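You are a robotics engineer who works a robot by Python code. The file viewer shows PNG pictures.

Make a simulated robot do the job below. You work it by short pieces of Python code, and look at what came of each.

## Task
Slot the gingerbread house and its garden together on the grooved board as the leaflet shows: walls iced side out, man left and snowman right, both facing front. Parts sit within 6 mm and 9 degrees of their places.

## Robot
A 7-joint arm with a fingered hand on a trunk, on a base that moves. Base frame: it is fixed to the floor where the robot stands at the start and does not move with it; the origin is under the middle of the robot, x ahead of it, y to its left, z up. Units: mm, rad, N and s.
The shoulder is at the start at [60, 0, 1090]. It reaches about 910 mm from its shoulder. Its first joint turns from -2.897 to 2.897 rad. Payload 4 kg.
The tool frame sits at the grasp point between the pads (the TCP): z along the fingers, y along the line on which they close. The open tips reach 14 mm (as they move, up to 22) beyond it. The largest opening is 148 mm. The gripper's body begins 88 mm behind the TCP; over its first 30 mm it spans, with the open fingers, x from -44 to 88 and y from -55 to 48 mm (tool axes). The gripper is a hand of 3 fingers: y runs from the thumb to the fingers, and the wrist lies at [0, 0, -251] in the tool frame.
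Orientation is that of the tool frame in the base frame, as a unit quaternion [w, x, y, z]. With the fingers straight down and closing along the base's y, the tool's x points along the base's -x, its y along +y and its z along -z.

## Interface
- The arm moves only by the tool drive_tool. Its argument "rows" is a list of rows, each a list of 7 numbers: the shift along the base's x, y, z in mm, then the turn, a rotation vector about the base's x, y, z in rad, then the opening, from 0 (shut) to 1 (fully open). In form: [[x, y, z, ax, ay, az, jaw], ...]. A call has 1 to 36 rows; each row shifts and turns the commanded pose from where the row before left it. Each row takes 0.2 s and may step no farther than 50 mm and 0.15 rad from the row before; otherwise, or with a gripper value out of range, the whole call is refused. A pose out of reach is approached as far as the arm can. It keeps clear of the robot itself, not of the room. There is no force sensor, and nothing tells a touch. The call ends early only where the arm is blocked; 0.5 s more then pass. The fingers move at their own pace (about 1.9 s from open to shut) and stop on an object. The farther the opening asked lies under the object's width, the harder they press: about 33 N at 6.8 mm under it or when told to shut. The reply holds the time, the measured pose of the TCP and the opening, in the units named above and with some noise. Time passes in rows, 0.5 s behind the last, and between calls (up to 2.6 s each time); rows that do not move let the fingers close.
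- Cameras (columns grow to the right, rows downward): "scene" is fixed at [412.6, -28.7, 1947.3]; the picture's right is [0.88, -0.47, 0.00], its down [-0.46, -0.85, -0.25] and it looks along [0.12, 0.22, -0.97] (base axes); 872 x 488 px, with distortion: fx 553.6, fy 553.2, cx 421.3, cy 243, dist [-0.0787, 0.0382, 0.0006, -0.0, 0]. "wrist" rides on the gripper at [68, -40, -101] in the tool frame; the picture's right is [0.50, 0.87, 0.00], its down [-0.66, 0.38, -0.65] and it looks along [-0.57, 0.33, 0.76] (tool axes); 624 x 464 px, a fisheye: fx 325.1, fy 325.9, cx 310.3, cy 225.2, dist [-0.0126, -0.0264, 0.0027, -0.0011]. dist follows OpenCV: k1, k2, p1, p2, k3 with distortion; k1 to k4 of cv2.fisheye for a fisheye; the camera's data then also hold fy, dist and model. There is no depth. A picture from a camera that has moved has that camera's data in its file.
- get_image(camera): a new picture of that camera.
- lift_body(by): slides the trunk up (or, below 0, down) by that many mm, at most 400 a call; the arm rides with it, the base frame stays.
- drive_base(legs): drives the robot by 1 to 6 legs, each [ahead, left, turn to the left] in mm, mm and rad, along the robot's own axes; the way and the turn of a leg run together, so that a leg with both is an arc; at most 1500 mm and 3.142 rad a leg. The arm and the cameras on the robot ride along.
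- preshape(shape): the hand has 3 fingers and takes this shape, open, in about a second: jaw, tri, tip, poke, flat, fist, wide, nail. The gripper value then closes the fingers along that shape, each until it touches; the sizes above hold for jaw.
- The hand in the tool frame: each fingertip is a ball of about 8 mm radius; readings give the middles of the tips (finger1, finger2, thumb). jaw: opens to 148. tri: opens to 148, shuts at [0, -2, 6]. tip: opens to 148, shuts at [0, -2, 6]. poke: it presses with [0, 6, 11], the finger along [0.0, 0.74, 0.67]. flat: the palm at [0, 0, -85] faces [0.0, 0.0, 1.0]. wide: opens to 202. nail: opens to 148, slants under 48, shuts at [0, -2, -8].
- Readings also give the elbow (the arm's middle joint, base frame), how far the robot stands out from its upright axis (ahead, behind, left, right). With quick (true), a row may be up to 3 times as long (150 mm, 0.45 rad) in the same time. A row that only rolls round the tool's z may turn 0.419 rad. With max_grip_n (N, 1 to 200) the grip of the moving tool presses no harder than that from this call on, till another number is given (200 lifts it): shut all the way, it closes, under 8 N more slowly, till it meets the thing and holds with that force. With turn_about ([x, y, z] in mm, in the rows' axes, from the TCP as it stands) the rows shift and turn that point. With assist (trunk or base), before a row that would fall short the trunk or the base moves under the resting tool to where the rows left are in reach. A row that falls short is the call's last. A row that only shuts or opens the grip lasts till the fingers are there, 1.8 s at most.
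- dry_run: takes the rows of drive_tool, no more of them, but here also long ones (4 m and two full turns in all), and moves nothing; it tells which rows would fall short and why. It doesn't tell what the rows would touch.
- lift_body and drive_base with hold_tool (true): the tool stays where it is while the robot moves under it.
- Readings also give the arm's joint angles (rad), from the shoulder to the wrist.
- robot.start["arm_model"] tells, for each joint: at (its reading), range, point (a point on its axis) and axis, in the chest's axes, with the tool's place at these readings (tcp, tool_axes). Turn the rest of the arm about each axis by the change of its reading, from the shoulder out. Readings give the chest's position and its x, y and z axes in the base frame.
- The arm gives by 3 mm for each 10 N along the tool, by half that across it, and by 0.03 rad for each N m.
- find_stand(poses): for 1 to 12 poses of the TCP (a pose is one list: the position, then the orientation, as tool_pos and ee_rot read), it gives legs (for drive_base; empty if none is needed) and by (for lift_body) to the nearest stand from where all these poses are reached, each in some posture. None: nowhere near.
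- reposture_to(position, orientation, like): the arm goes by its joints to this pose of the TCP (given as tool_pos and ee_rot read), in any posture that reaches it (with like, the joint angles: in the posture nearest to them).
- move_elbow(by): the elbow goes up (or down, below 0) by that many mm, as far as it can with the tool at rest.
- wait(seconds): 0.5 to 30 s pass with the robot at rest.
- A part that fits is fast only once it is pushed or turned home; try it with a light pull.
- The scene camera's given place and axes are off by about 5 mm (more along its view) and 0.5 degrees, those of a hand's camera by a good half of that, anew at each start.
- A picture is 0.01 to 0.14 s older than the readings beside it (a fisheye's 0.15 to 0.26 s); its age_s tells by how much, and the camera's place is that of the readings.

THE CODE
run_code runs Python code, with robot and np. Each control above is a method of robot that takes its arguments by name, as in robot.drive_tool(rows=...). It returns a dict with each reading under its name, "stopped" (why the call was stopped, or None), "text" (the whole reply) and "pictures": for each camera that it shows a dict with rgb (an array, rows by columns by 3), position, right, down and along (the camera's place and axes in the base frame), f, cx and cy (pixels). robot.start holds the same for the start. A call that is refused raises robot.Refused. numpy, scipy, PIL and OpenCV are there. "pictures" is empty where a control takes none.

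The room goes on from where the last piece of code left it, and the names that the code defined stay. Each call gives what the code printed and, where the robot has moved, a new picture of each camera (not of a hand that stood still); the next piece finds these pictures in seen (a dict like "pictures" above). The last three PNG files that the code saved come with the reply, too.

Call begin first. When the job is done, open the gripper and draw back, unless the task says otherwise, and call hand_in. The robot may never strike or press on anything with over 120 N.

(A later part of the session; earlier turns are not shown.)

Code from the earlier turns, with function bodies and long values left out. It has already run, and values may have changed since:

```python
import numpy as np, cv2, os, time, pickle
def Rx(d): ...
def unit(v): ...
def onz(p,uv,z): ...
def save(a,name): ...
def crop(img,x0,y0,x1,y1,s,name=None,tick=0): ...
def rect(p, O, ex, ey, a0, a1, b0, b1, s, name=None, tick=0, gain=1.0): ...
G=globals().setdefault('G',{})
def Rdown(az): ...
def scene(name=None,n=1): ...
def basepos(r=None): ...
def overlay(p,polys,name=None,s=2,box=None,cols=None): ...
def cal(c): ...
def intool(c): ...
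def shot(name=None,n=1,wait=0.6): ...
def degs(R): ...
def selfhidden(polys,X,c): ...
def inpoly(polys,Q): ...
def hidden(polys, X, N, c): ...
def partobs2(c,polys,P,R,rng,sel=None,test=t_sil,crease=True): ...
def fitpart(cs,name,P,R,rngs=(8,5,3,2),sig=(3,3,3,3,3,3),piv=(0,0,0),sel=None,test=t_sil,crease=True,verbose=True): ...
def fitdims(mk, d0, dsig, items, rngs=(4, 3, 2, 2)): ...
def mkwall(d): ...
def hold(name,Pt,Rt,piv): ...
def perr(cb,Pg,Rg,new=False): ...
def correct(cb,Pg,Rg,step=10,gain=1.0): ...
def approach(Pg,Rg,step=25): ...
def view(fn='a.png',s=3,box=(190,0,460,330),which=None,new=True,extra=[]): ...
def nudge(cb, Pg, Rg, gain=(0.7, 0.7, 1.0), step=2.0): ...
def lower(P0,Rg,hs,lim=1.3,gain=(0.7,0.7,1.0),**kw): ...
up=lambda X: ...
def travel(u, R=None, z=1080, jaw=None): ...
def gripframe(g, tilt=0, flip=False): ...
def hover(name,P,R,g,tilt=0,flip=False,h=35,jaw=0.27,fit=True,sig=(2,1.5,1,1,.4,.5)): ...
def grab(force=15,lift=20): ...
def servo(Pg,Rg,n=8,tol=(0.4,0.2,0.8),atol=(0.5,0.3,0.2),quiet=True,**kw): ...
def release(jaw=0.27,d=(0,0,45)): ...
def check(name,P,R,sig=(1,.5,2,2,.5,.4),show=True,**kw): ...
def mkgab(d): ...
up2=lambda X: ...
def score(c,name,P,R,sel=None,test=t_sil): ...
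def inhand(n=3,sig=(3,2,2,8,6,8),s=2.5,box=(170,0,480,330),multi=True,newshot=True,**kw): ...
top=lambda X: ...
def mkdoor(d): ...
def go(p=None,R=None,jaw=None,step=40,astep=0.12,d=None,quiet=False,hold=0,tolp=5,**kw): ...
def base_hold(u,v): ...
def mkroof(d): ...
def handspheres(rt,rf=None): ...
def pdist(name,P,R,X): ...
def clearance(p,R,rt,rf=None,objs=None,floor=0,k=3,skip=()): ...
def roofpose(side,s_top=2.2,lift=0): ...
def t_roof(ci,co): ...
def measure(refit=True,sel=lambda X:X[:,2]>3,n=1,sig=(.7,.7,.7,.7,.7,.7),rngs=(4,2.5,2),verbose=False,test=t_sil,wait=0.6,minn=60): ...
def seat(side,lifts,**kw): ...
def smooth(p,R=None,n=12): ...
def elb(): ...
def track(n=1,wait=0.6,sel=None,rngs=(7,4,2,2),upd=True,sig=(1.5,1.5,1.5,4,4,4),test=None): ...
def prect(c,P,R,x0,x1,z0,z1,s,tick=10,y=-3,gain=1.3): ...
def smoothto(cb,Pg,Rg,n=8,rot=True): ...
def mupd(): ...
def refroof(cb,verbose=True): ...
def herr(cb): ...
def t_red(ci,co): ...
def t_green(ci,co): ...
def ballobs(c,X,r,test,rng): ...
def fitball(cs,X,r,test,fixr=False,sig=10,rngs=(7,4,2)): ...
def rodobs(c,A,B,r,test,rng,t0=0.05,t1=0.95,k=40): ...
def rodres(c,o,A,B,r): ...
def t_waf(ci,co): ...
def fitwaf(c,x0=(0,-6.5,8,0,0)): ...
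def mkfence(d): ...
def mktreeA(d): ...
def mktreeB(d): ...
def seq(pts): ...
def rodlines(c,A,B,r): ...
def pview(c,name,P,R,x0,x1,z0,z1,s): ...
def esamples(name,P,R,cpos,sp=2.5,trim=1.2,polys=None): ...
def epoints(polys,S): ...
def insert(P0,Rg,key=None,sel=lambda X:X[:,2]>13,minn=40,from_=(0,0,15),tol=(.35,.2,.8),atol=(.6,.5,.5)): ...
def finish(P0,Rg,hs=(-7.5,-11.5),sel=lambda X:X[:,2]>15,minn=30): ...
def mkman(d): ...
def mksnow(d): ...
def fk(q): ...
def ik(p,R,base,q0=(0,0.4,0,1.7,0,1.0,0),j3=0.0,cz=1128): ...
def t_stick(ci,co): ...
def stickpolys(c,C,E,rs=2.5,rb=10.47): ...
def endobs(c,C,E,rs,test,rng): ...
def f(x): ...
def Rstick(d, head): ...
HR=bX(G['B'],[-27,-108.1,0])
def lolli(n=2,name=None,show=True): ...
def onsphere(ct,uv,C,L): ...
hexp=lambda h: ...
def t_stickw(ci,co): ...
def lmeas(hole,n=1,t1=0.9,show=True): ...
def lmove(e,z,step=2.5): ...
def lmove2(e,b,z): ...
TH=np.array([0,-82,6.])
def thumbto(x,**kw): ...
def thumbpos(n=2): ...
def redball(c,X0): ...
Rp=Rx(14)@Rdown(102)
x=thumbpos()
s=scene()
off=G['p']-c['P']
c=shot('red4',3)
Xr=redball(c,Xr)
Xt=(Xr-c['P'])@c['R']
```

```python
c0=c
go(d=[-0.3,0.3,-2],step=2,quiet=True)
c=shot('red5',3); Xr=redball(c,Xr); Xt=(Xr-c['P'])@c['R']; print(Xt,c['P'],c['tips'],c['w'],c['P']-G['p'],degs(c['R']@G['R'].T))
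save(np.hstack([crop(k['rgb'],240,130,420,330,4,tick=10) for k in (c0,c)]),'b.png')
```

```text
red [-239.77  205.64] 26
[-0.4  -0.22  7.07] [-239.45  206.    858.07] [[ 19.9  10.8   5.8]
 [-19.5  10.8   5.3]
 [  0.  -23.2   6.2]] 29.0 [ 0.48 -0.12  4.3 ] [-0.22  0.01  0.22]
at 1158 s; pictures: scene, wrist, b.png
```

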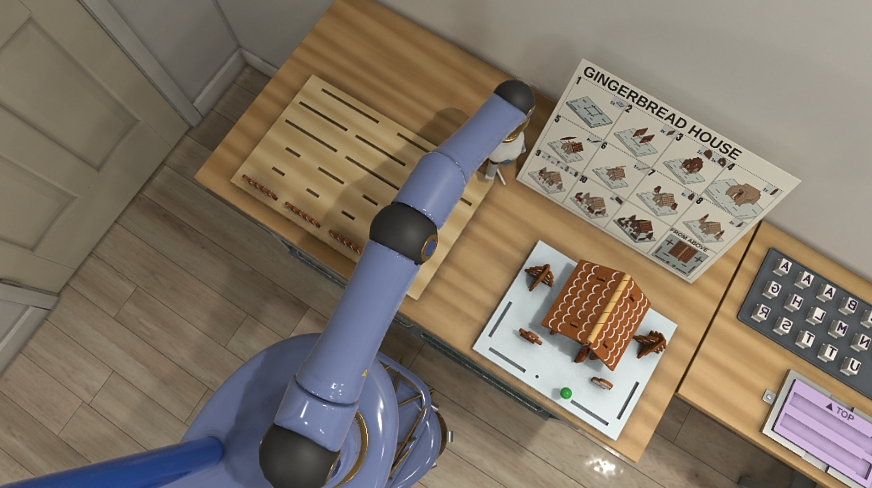

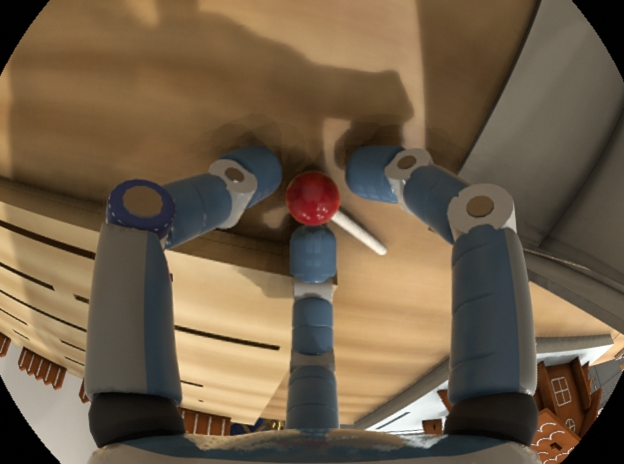

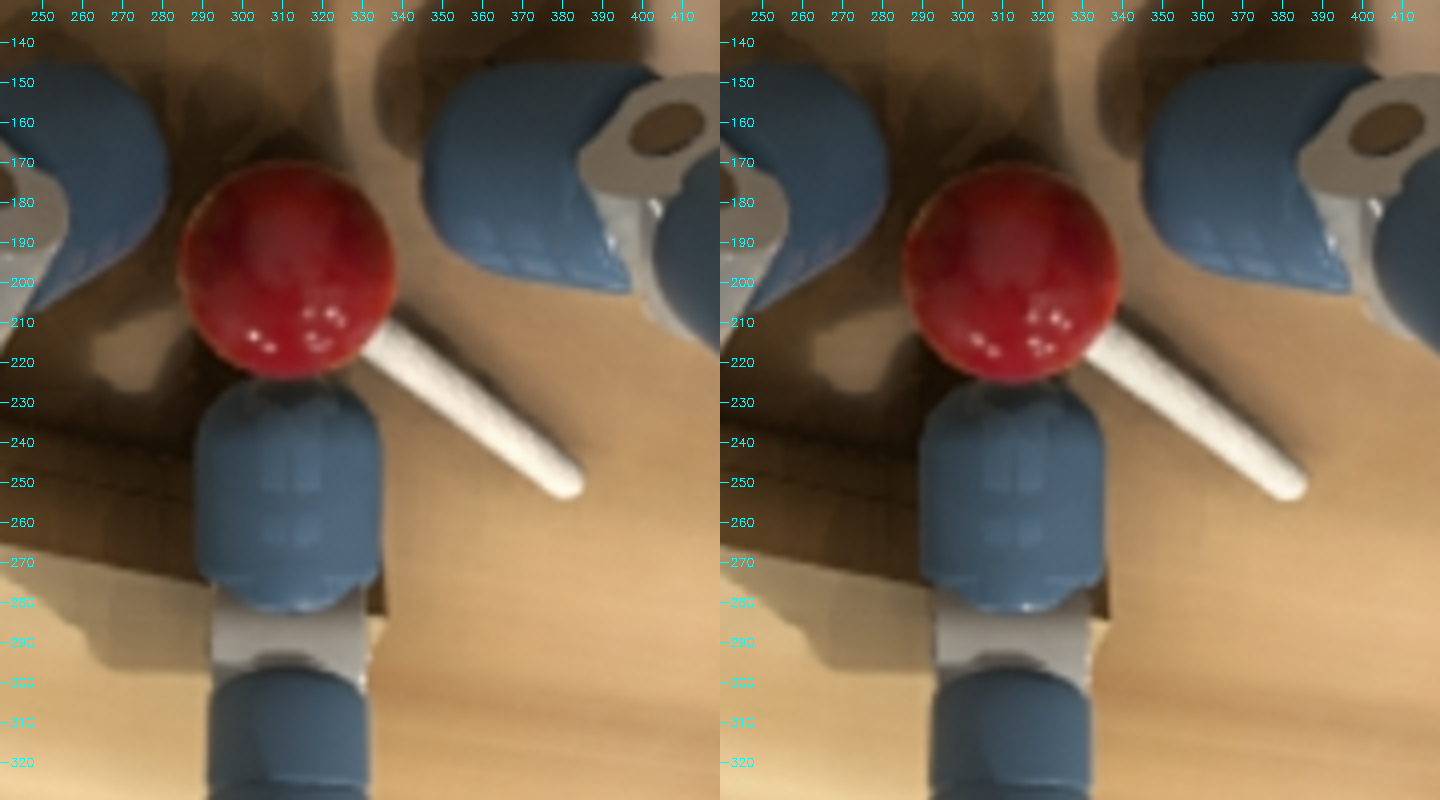

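```python
go(d=[0,0.5,5.3],step=3,quiet=True)
c=shot(None,2); print(c['P'],c['P']-G['p'])
go(jaw=0,max_grip_n=8,quiet=True)
c=shot(None,1); print(c['P'],c['tips'],c['w'])
smooth(G['p']+[-20,9,0.3],n=8)
c=shot('red6',2); print(c['P'],c['tips'],c['w'],c['P']-G['p'])
```

```text
[-240.2   207.25  859.36] [-0.27  0.63  0.29]
[-240.05  207.39  858.97] [[ 14.1   7.9   6. ]
 [-14.2   7.3   6. ]
 [  0.3 -14.9   6.4]] 16.1
[-258.82  216.83  859.28] [[ 14.1   7.9   6. ]
 [-14.2   7.3   6. ]
 [  0.3 -14.9   6.4]] 15.5 [ 1.11  1.21 -0.09]
at 1163 s; pictures: scene, wrist
```

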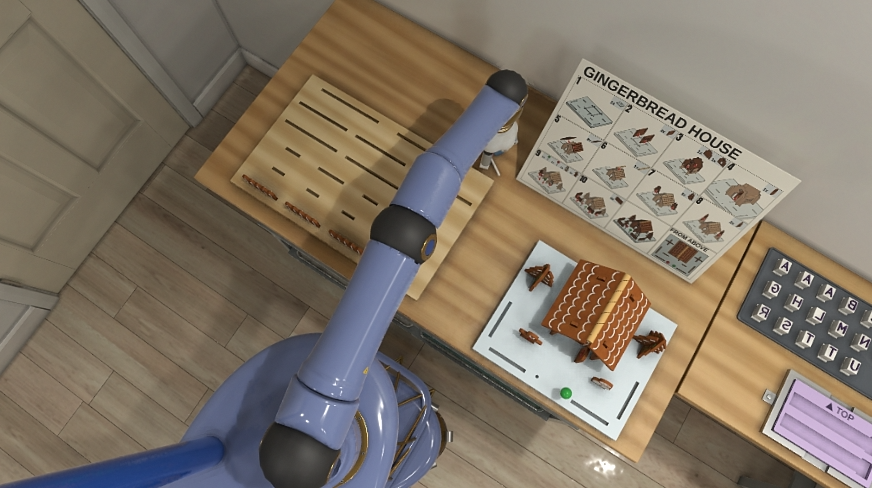

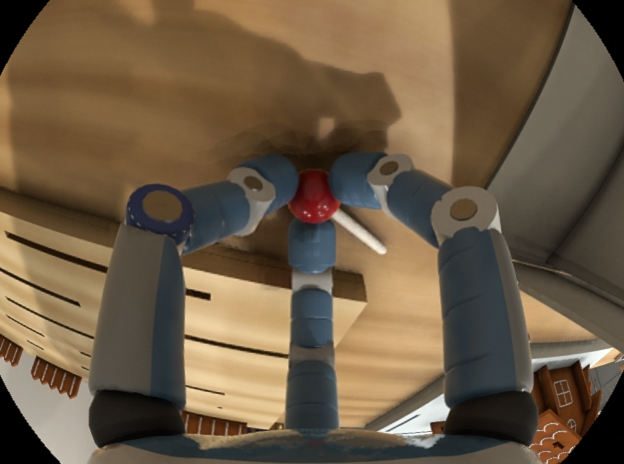

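```python
go(jaw=0.21,quiet=True)
c=shot(None,2); Xr=redball(c,[-259,216])
E=onz(c,np.array([382.,249.5]),842.5); print(E, np.degrees(np.arctan2(*(E-Xr)[1::-1])))
go(G['p']+Xr+[0,0,4.5]-c['P'],Rdown(-22),step=2,quiet=True)
c=shot(None,2); Xr=redball(c,Xr); print((Xr-c['P'])@c['R'],c['P'],c['P']-G['p'])
d=Xr+[0,0,4.4]-c['P']
if np.abs(d).max()>0.8: go(d=d,quiet=True)
go(jaw=0,max_grip_n=12,quiet=True)
c=shot('red7',2); print(c['P'],c['tips'],c['w'],c['P']-G['p'])
crop(c['rgb'],260,140,420,280,5,'a.png',tick=10)
```

```text
red [-259.24  216.43] 30
[-214.6  188.6  842.5] -31.935393602370684
red [-259.8   216.38] 29
[ 0.03 -0.1   4.98] [-259.7   216.3   855.98] [0.62 1.04 0.44]
[-259.7   216.3   855.98] [[ 14.6   9.3   4.6]
 [-12.9   8.1   5.8]
 [ -0.5 -14.7   5.6]] 14.5 [0.63 1.04 0.44]
at 1168 s; pictures: scene, wrist, a.png
```

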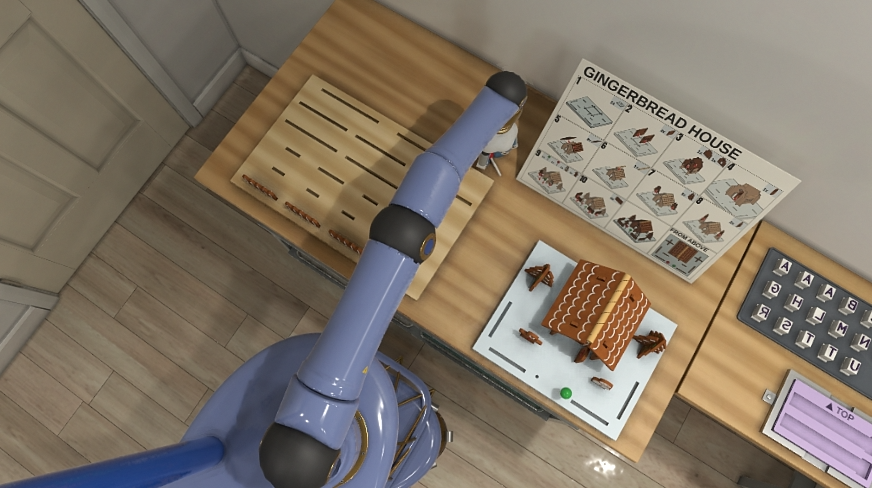

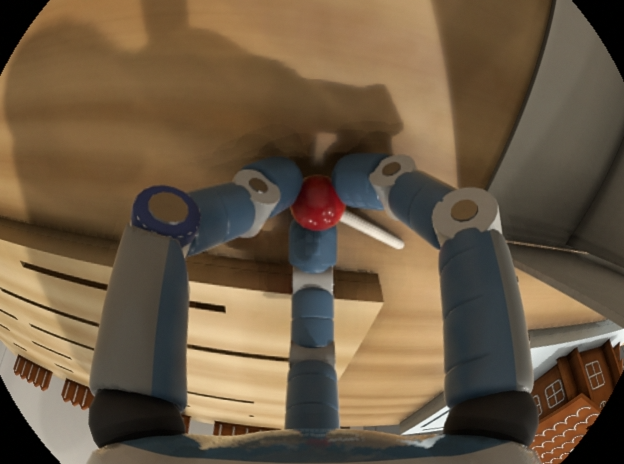

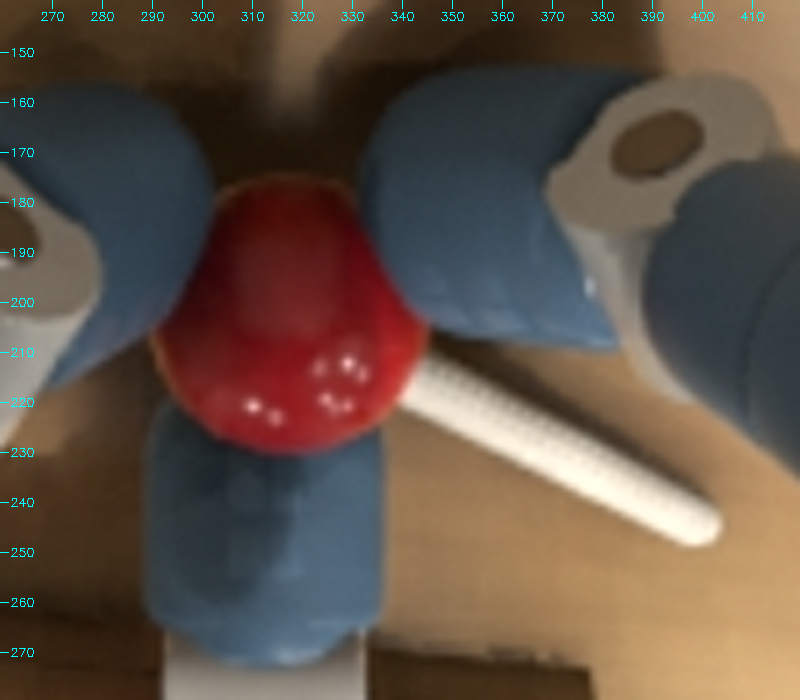

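```python
ct=intool(c); LC=np.array([-0.6,1.3,4.8]); LE=onz(ct,np.array([399.0,243.9]),13.5); print(LE,np.linalg.norm(LE-LC)); G['LC'],G['LE']=LC,LE
smooth(G['p']+[0,-3,36],n=8)
smooth([-235,110,893],Rdown(10),n=10)
smooth([-160,-20,893],Rdown(95),n=18)
smooth([-135,-95,888],Rdown(165),n=14)
c=lolli(show=False)
base_hold(-20,-700)
c=lolli()
```

```text
[-6.35 52.67 13.5 ] 52.41673412520787
stick n 80 shift [0.48 1.13] w 15.9
Traceback (most recent call last):
  File "code142", line 7, in <module>
    base_hold(-20,-700)
    ~~~~~~~~~^^^^^^^^^^
ValueError: setting an array element with a sequence. The requested array has an inhomogeneous shape after 1 dimensions. The detected shape was (3,) + inhomogeneous part.
at 1181 s; pictures: scene, wrist
```

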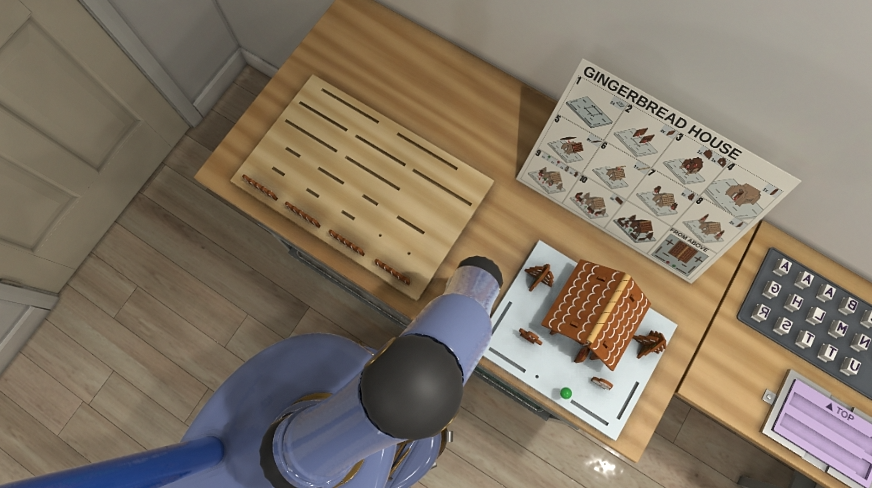

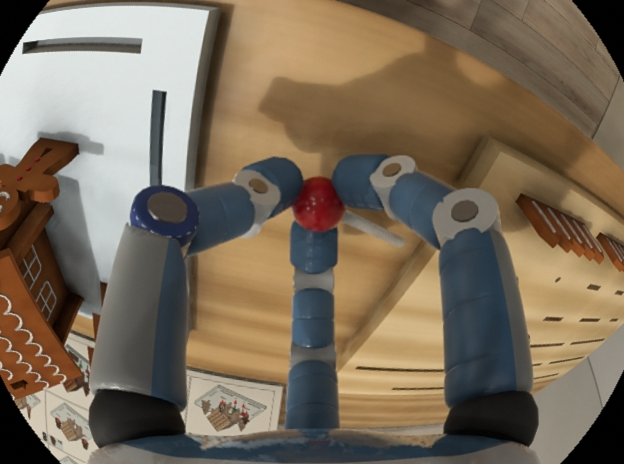

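```python
THUMB=np.array([0,-82,6.]); TH=np.radians(29.6); print(basepos())
base_hold(-20,-700)
Ld=unit(G['LE']-G['LC'])
smooth([-125,-105,930],Rdown(195),n=8)
smooth([-100,-115,965],Rstick(Ld,15),n=20)
smooth([0,-150,945],Rstick(Ld,45),n=12)
print(G['r']['joint angles'])
c=shot('red8',2); ct=intool(c)
save(np.hstack([overlay(ct,stickpolys(ct,LC,LE,2.5,11),None,6,(280,165,420,275)),crop(c['rgb'],280,165,420,275,6,tick=10)]),'a.png'); print(c['w'])
```

```text
(array([-216.43, -493.15]), np.float64(-0.20726510978877125))
base (array([ -20.71, -703.13]), np.float64(0.3083969058289701)) [-136.11  -94.85  888.1 ]
[-0.66, 0.932, -0.23, 2.142, -1.817, 1.206, -0.141]
15.6
at 1199 s; pictures: scene, wrist, a.png
```

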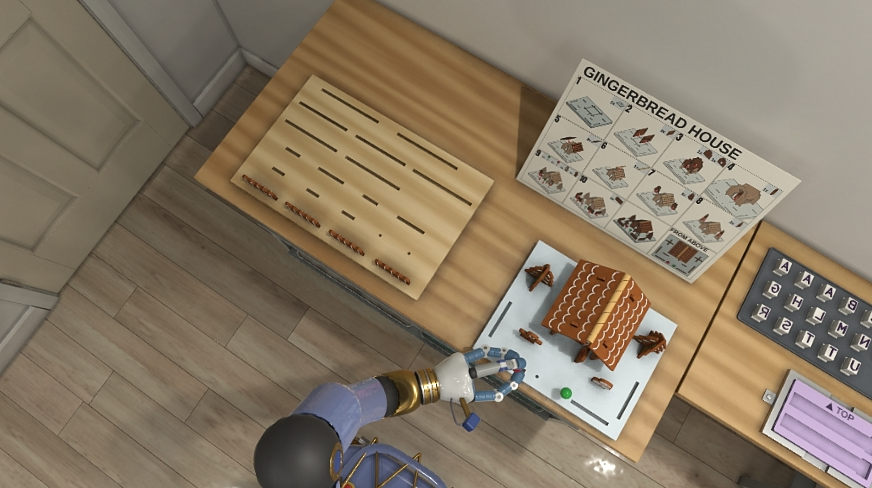

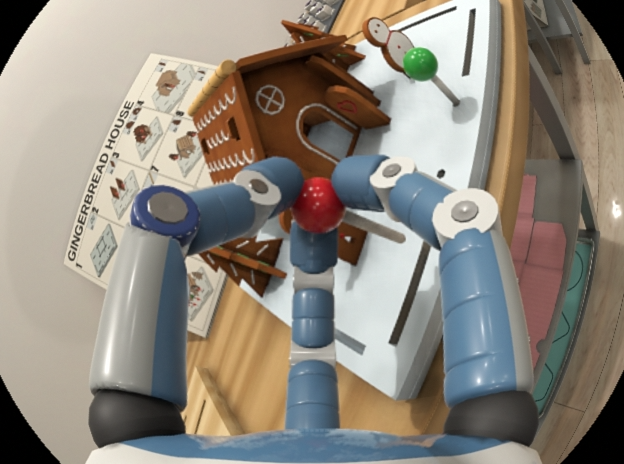

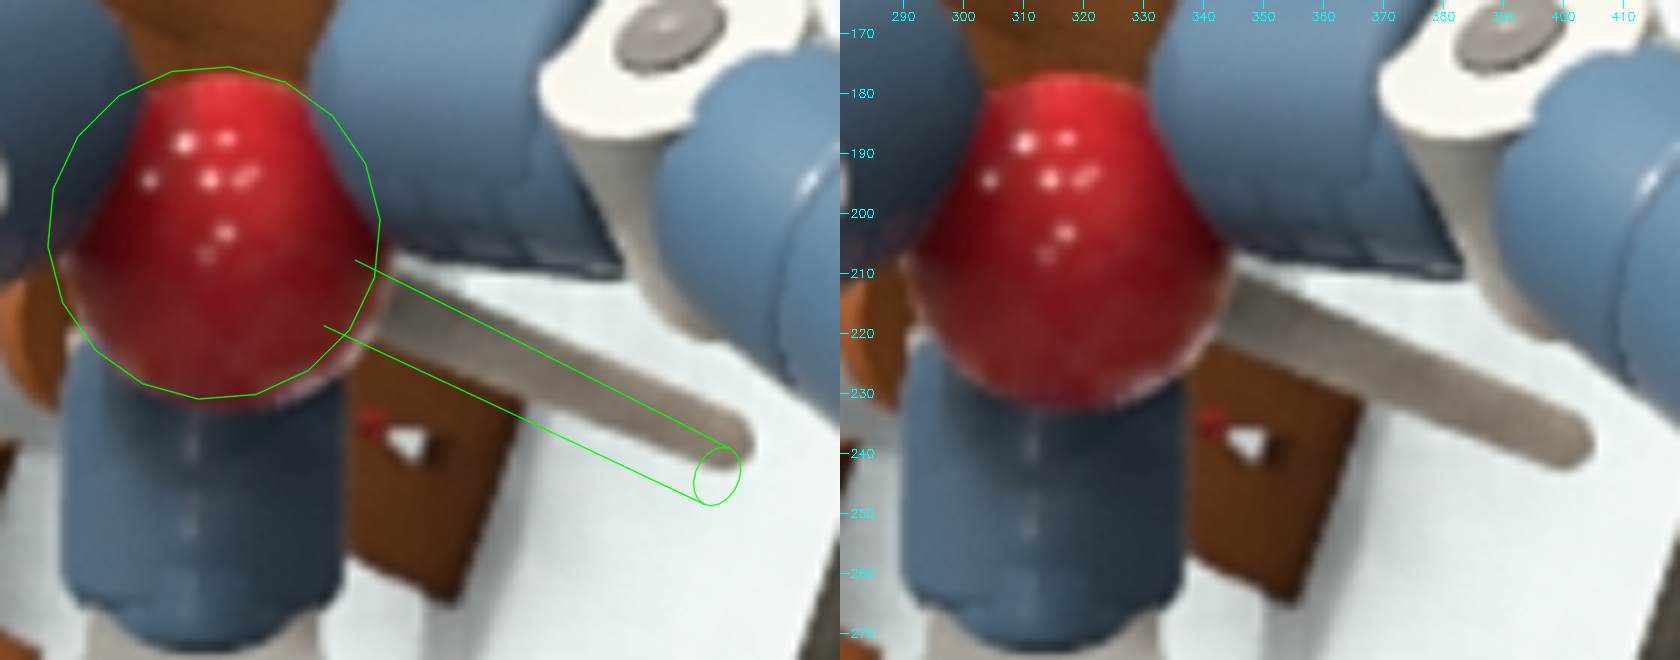

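```python
LC=np.array([-0.6,1.8,4.4]); LE=onsphere(ct,(400.1,237.6),LC,52.3); Ld=unit(LE-LC); print(LE,Ld); G['LC'],G['LE']=LC,LE
R3=Rstick(Ld,55); hole=(-27,-108.1)
smooth(HR+[0,0,11]-R3@LE,R3,n=10)
e,b=lmeas(hole,show=False); lmove(e,5)
e,b=lmeas(hole,show=False); lmove(e,2.8)
e,b=lmeas(hole,2)
```

```text
[-4.55 52.58 16.29] [-0.08  0.97  0.23]
t 1202.3 n 80 207 shift [ 0.01 -0.11] tip [-0.29  0.2  11.31] ball [-0.34 -0.01 63.61] w 15.9
t 1204.0 n 80 192 shift [0.01 0.17] tip [-0.2   0.25  4.67] ball [-0.53 -0.02 56.97] w 16.2
t 1205.3 n 80 186 shift [-0.    0.19] tip [ 0.2  -0.55  2.46] ball [-0.18 -0.78 54.76] w 15.7
at 1205 s; pictures: scene, wrist, a.png
```

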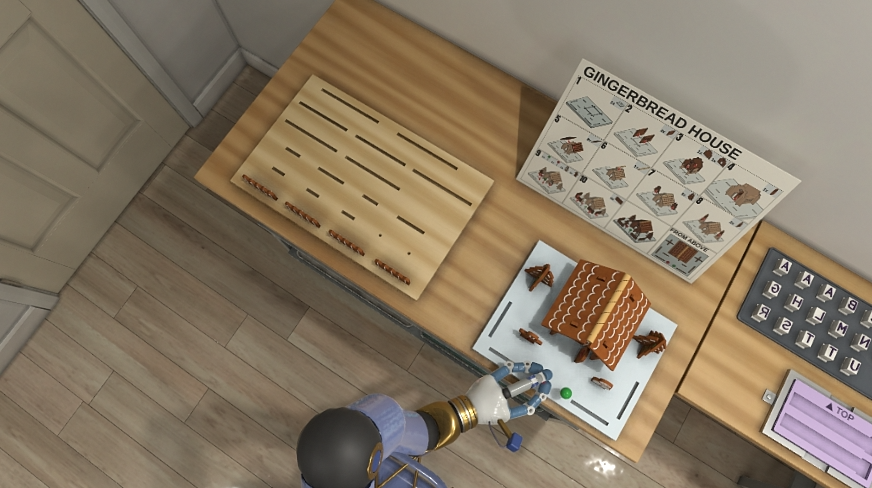

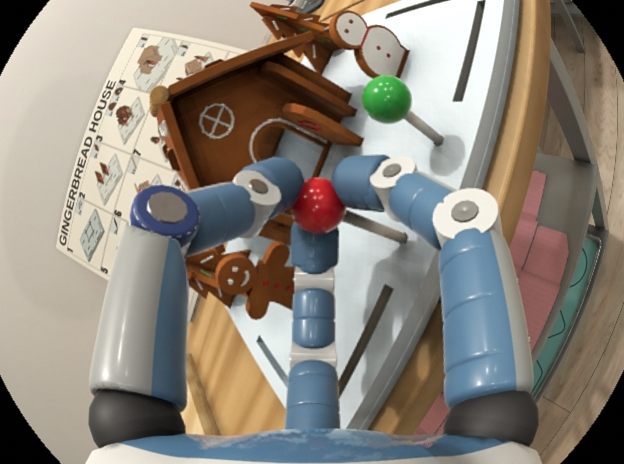

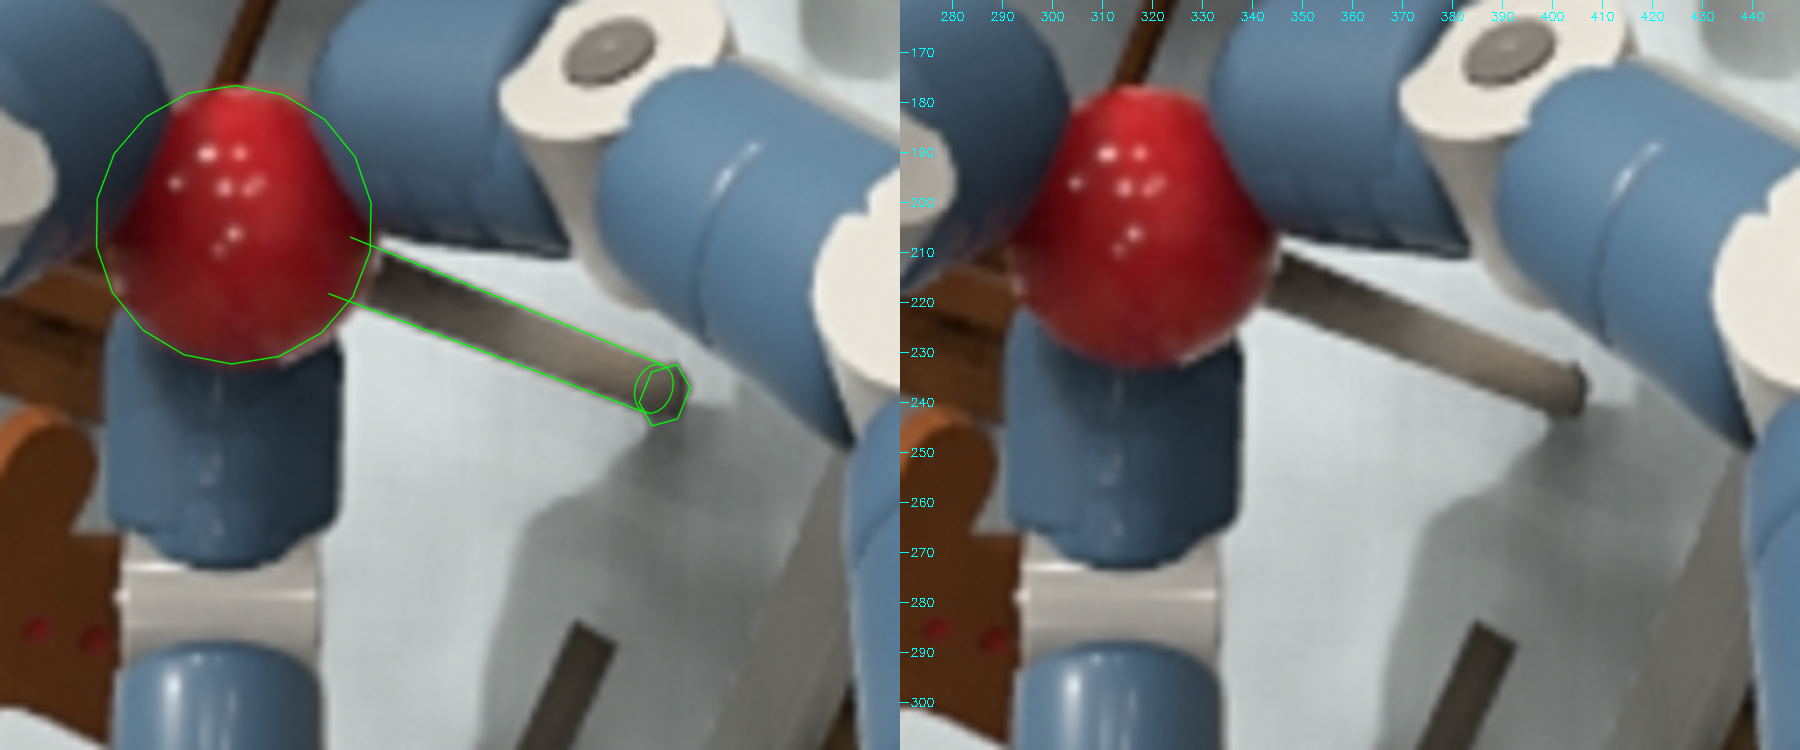

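```python
for z,t1 in ((0,.85),(-2.5,.8),(-6,.72),(-9,.68),(-10.6,.66)):
    if z>-5: lmove(e*[.8,.8,1],z)
    else: lmove2(e,b,z)
    e,b=lmeas(hole,t1=t1)
    if e[2]>z+1.3 or np.hypot(*(e-b)[:2])>3: print('stall?'); break
```

```text
t 1206.8 n 80 187 shift [0.05 0.02] tip [-0.17 -0.48  0.86] ball [-0.35 -0.73 53.16] w 15.8
t 1208.3 n 80 186 shift [ 0.16 -0.33] tip [-0.1   0.95 -1.15] ball [ 0.14  0.55 51.15] w 15.5
stall?
at 1208 s; pictures: scene, wrist, a.png
```

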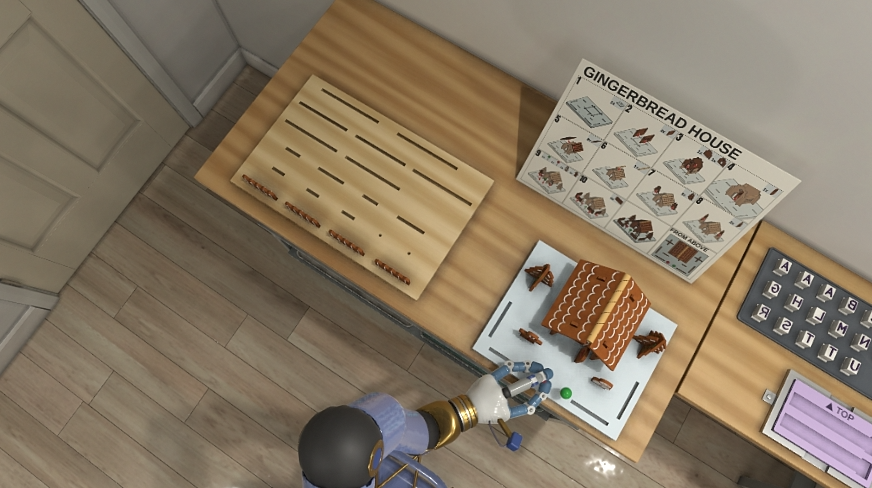

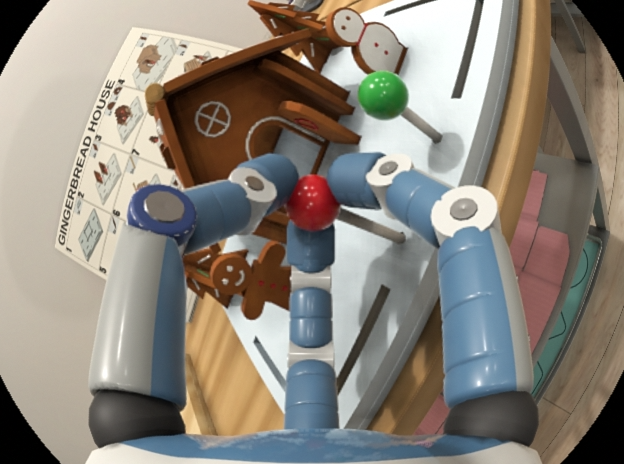

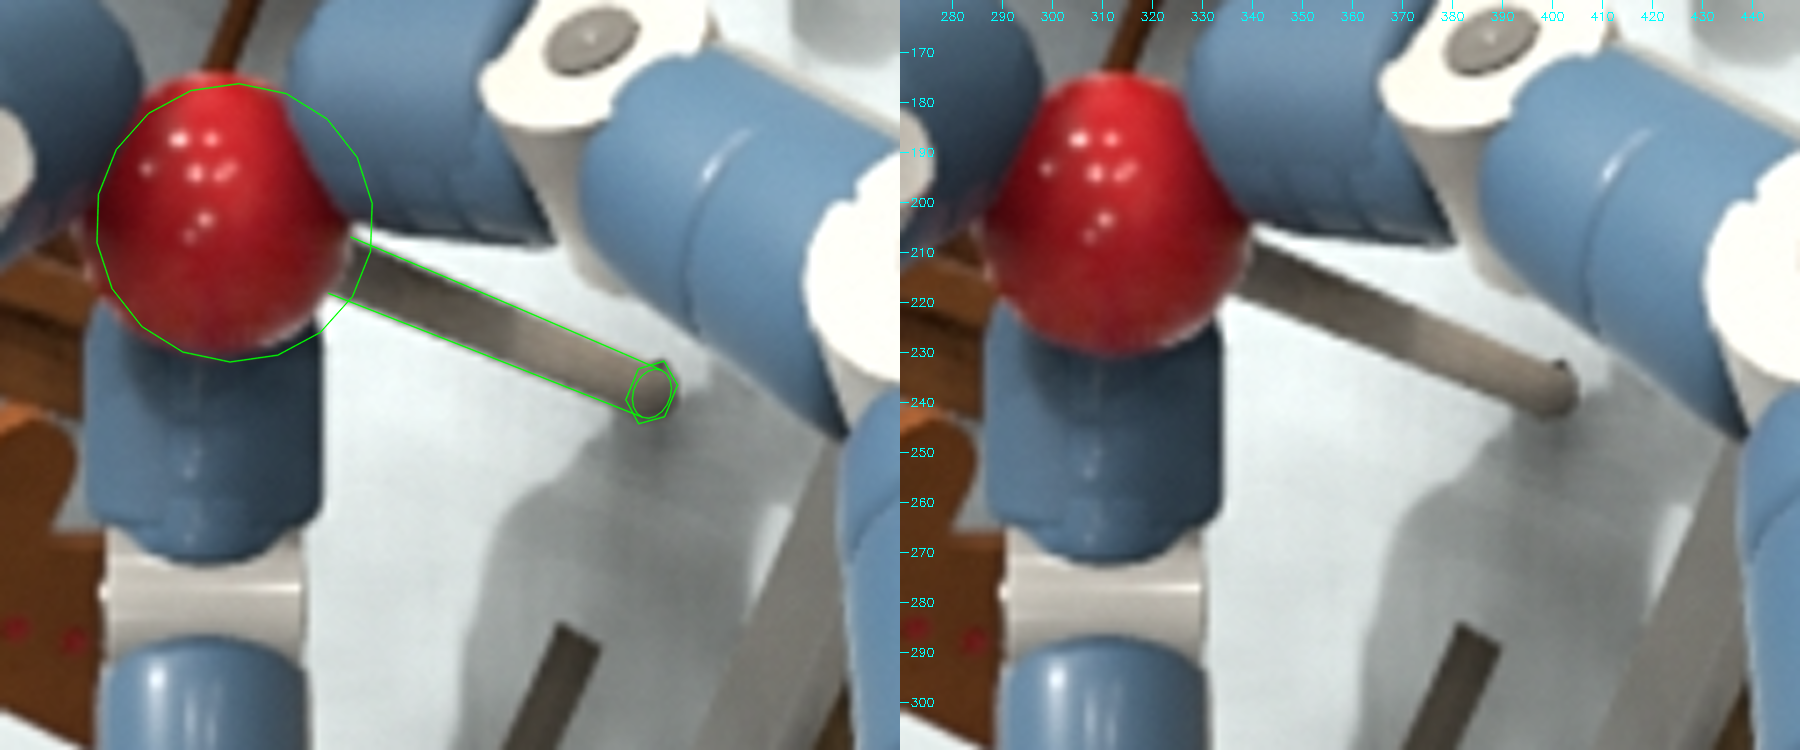

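```python
c1=G['c']
go(d=[0,0,5.5],step=3,quiet=True)
e,b=lmeas(hole,3)
save(np.hstack([crop(k['rgb'],375,215,425,260,16,tick=5) for k in (c1,G['c'])]),'b.png')
```

```text
t 1209.8 n 80 186 shift [-0.27  0.06] tip [-0.07  0.65  2.58] ball [-0.58  0.42 54.87] w 16.0
at 1210 s; pictures: scene, wrist, a.png, b.png
```

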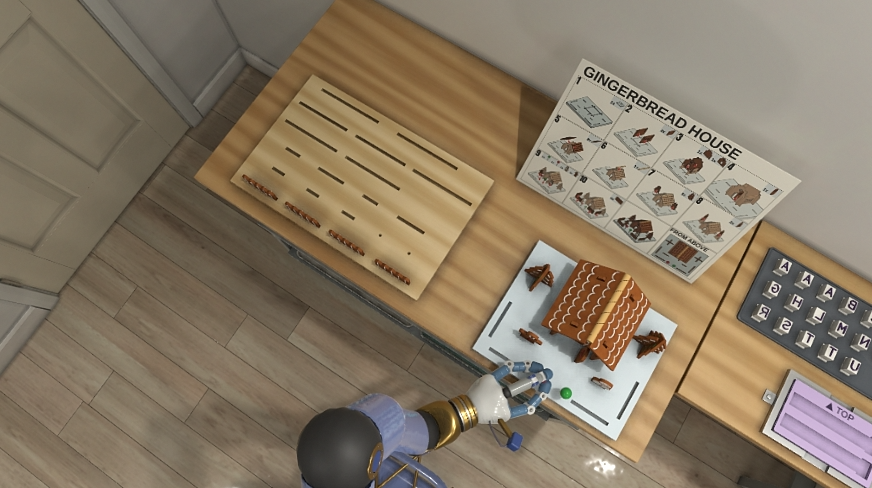

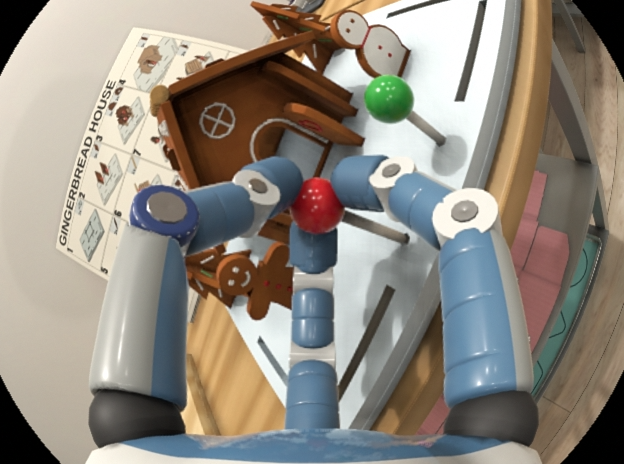

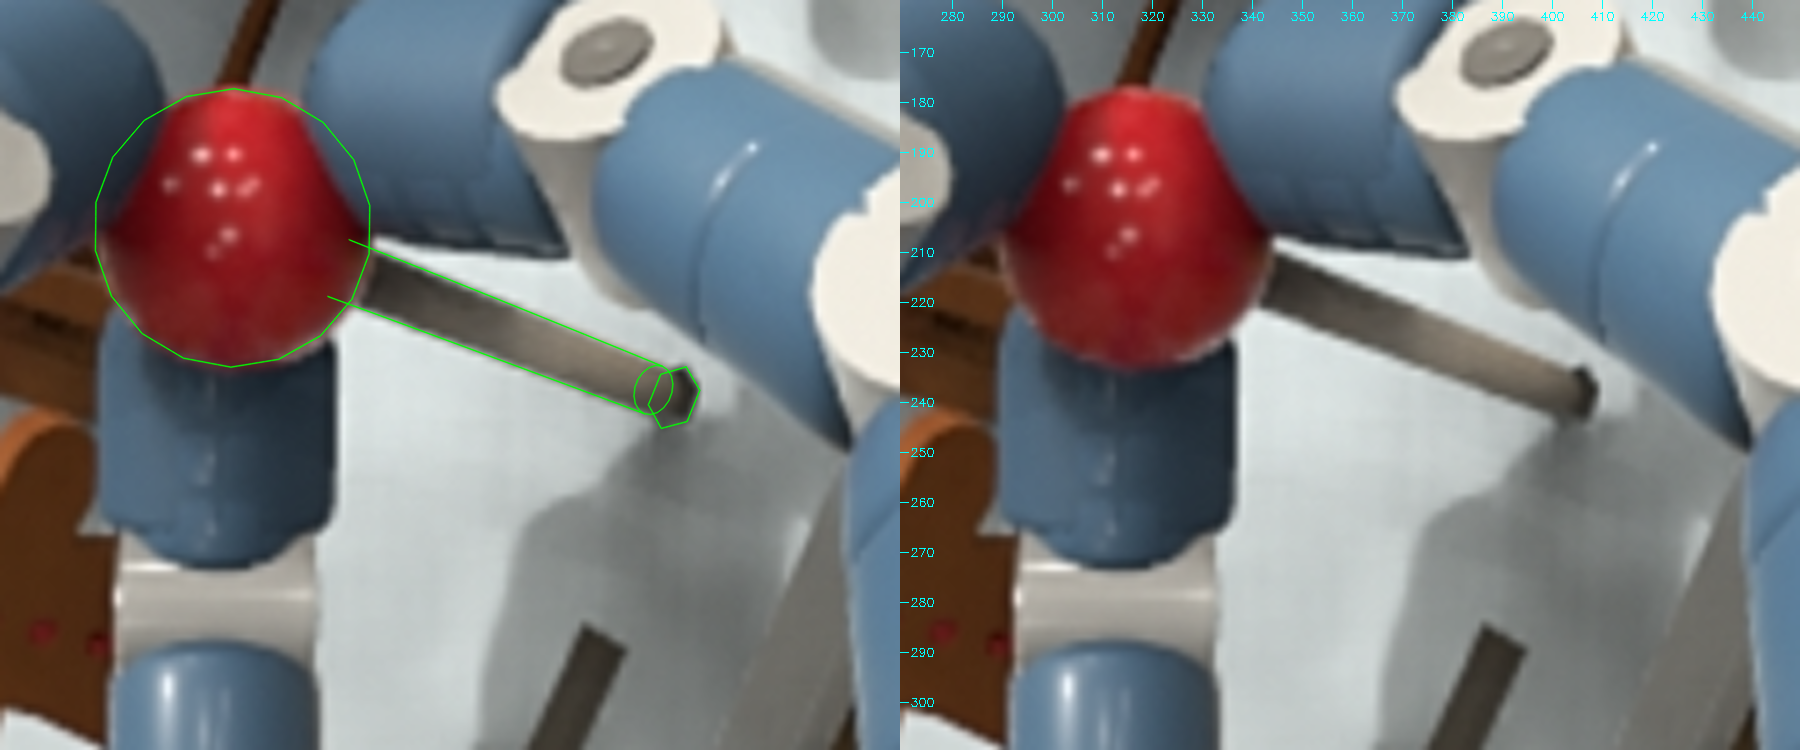

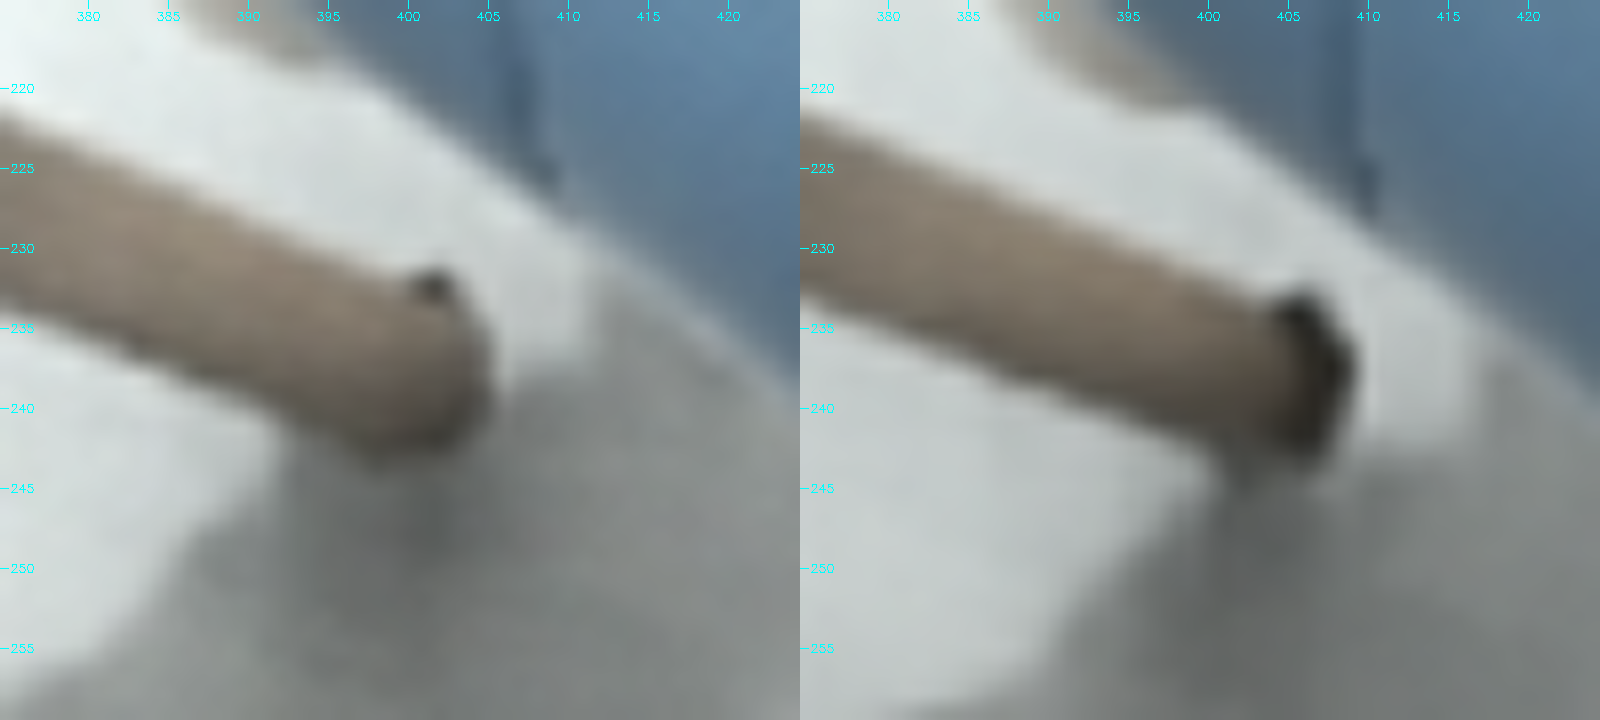

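```python
def redc(c):
    a=c['rgb'][165:245,275:360].astype(float); m=(a[...,0]>2.0*a[...,1])&(a[...,2]>0.75*a[...,1])&(a[...,0]>50); y,x=np.nonzero(m); return np.array([x.mean()+275,y.mean()+165])
r0=redc(G['c']); print(r0,redc(c1))
for z,t1 in ((1,.85),(-0.7,.85),(-2.5,.8)):
    lmove((e-[0.1,0.45,0])*[.7,.7,1],z)
    e,b=lmeas(hole,t1=t1); dr=redc(G['c'])-r0; print('  ball px',dr)
    if np.hypot(*dr)>1.5: print('stall?'); break
```

```text
[316.36 205.87] [311.77 202.95]
t 1211.1 n 80 183 shift [-0.24  0.05] tip [-0.2   0.73  0.81] ball [-0.66  0.5  53.1 ] w 16.7
  ball px [-0.01 -0.06]
t 1212.4 n 80 183 shift [-0.3   0.28] tip [ 0.5   0.04 -0.45] ball [-0.25 -0.21 51.85] w 16.5
  ball px [0.08 0.28]
t 1213.7 n 80 180 shift [-0.3   0.22] tip [ 0.32  0.18 -2.92] ball [-0.36 -0.1  49.38] w 16.1
  ball px [-0.01  0.35]
at 1214 s; pictures: scene, wrist, a.png
```

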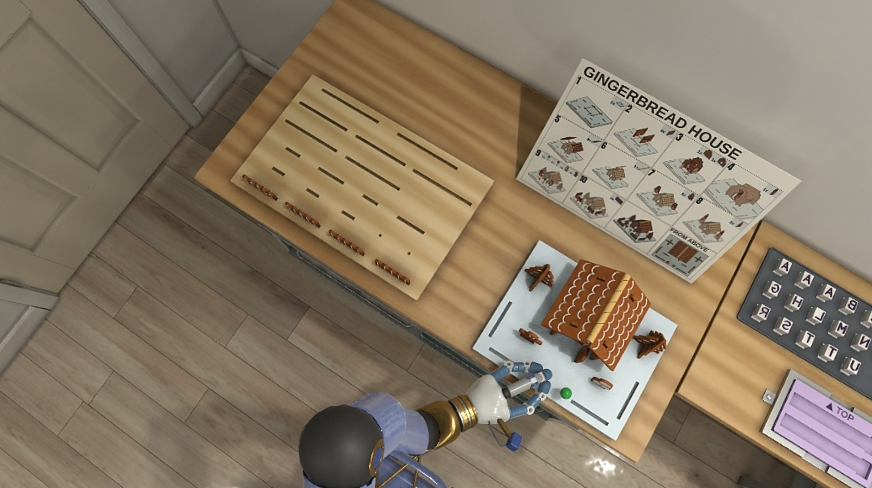

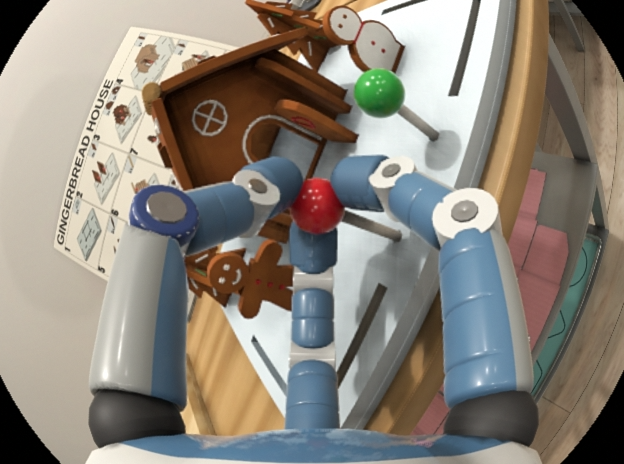

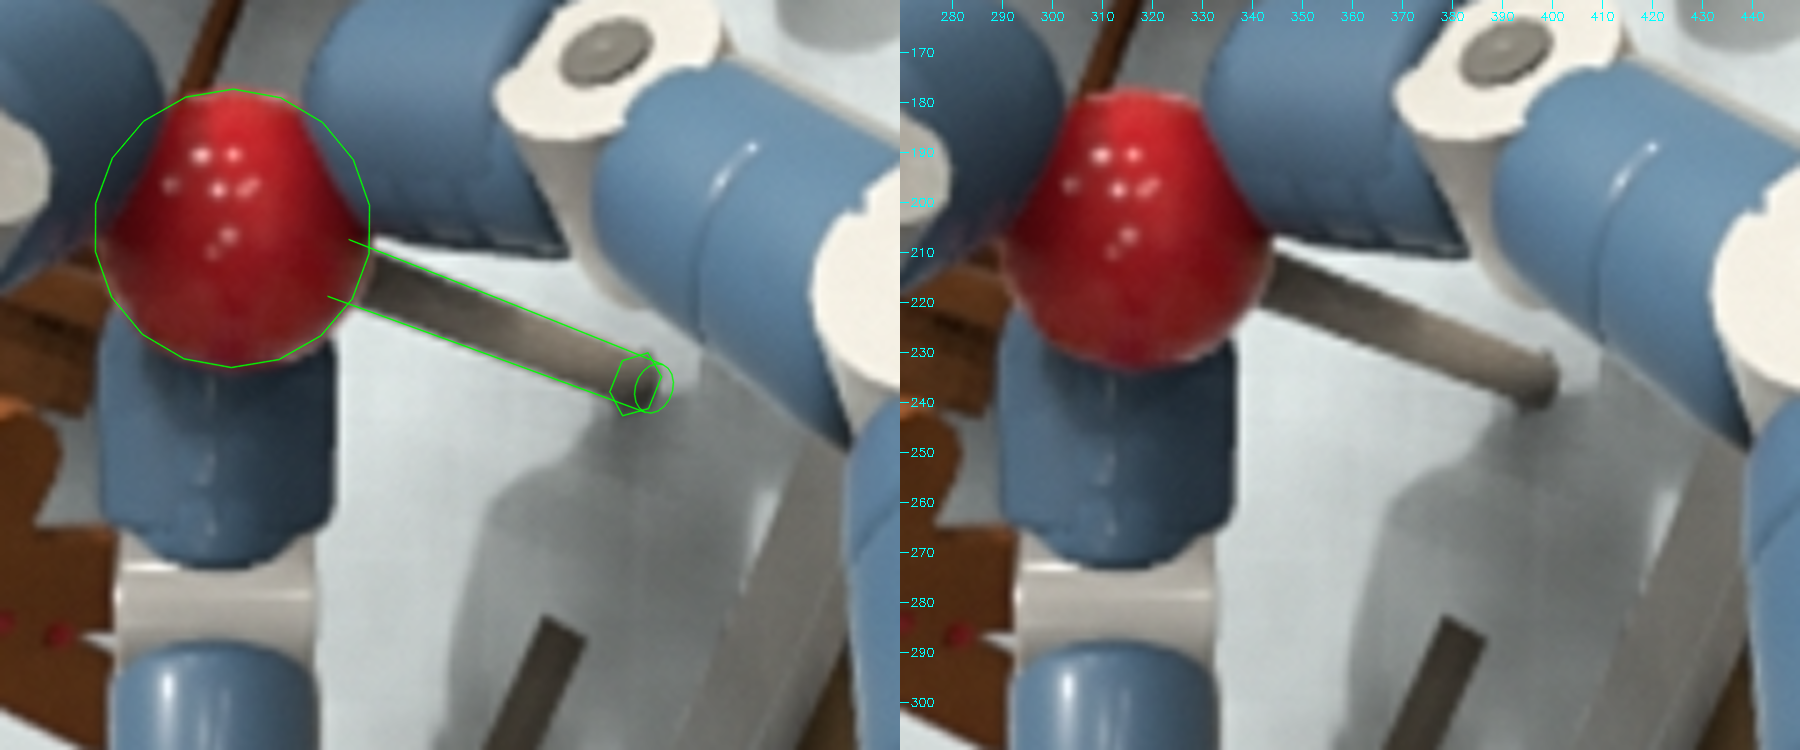

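```python
for z,t1 in ((-6,.72),(-9,.68),(-10.5,.66),(-11.5,.66)):
    lmove2(e,b,z)
    e,b=lmeas(hole,t1=t1); dr=redc(G['c'])-r0; print('  ball px',dr)
    if np.hypot(*dr)>1.2 or e[2]>z+0.9: print('stall?'); break
```

```text
t 1215.2 n 80 177 shift [-0.25  0.23] tip [ 0.18  0.59 -5.49] ball [-0.48  0.33 46.81] w 15.3
  ball px [-0.05  0.04]
t 1216.9 n 80 167 shift [-0.13  0.1 ] tip [ 0.29  0.33 -9.46] ball [-0.1   0.01 42.84] w 16.4
  ball px [ 0.42 -0.02]
t 1218.2 n 80 163 shift [-0.14  0.22] tip [  0.32   0.46 -10.75] ball [-0.21  0.18 41.55] w 16.0
  ball px [0.59 0.04]
t 1219.5 n 80 160 shift [-0.23  0.08] tip [  0.44  -0.3  -10.8 ] ball [-0.   -0.6  41.49] w 15.8
  ball px [0.41 0.19]
at 1219 s; pictures: scene, wrist, a.png
```

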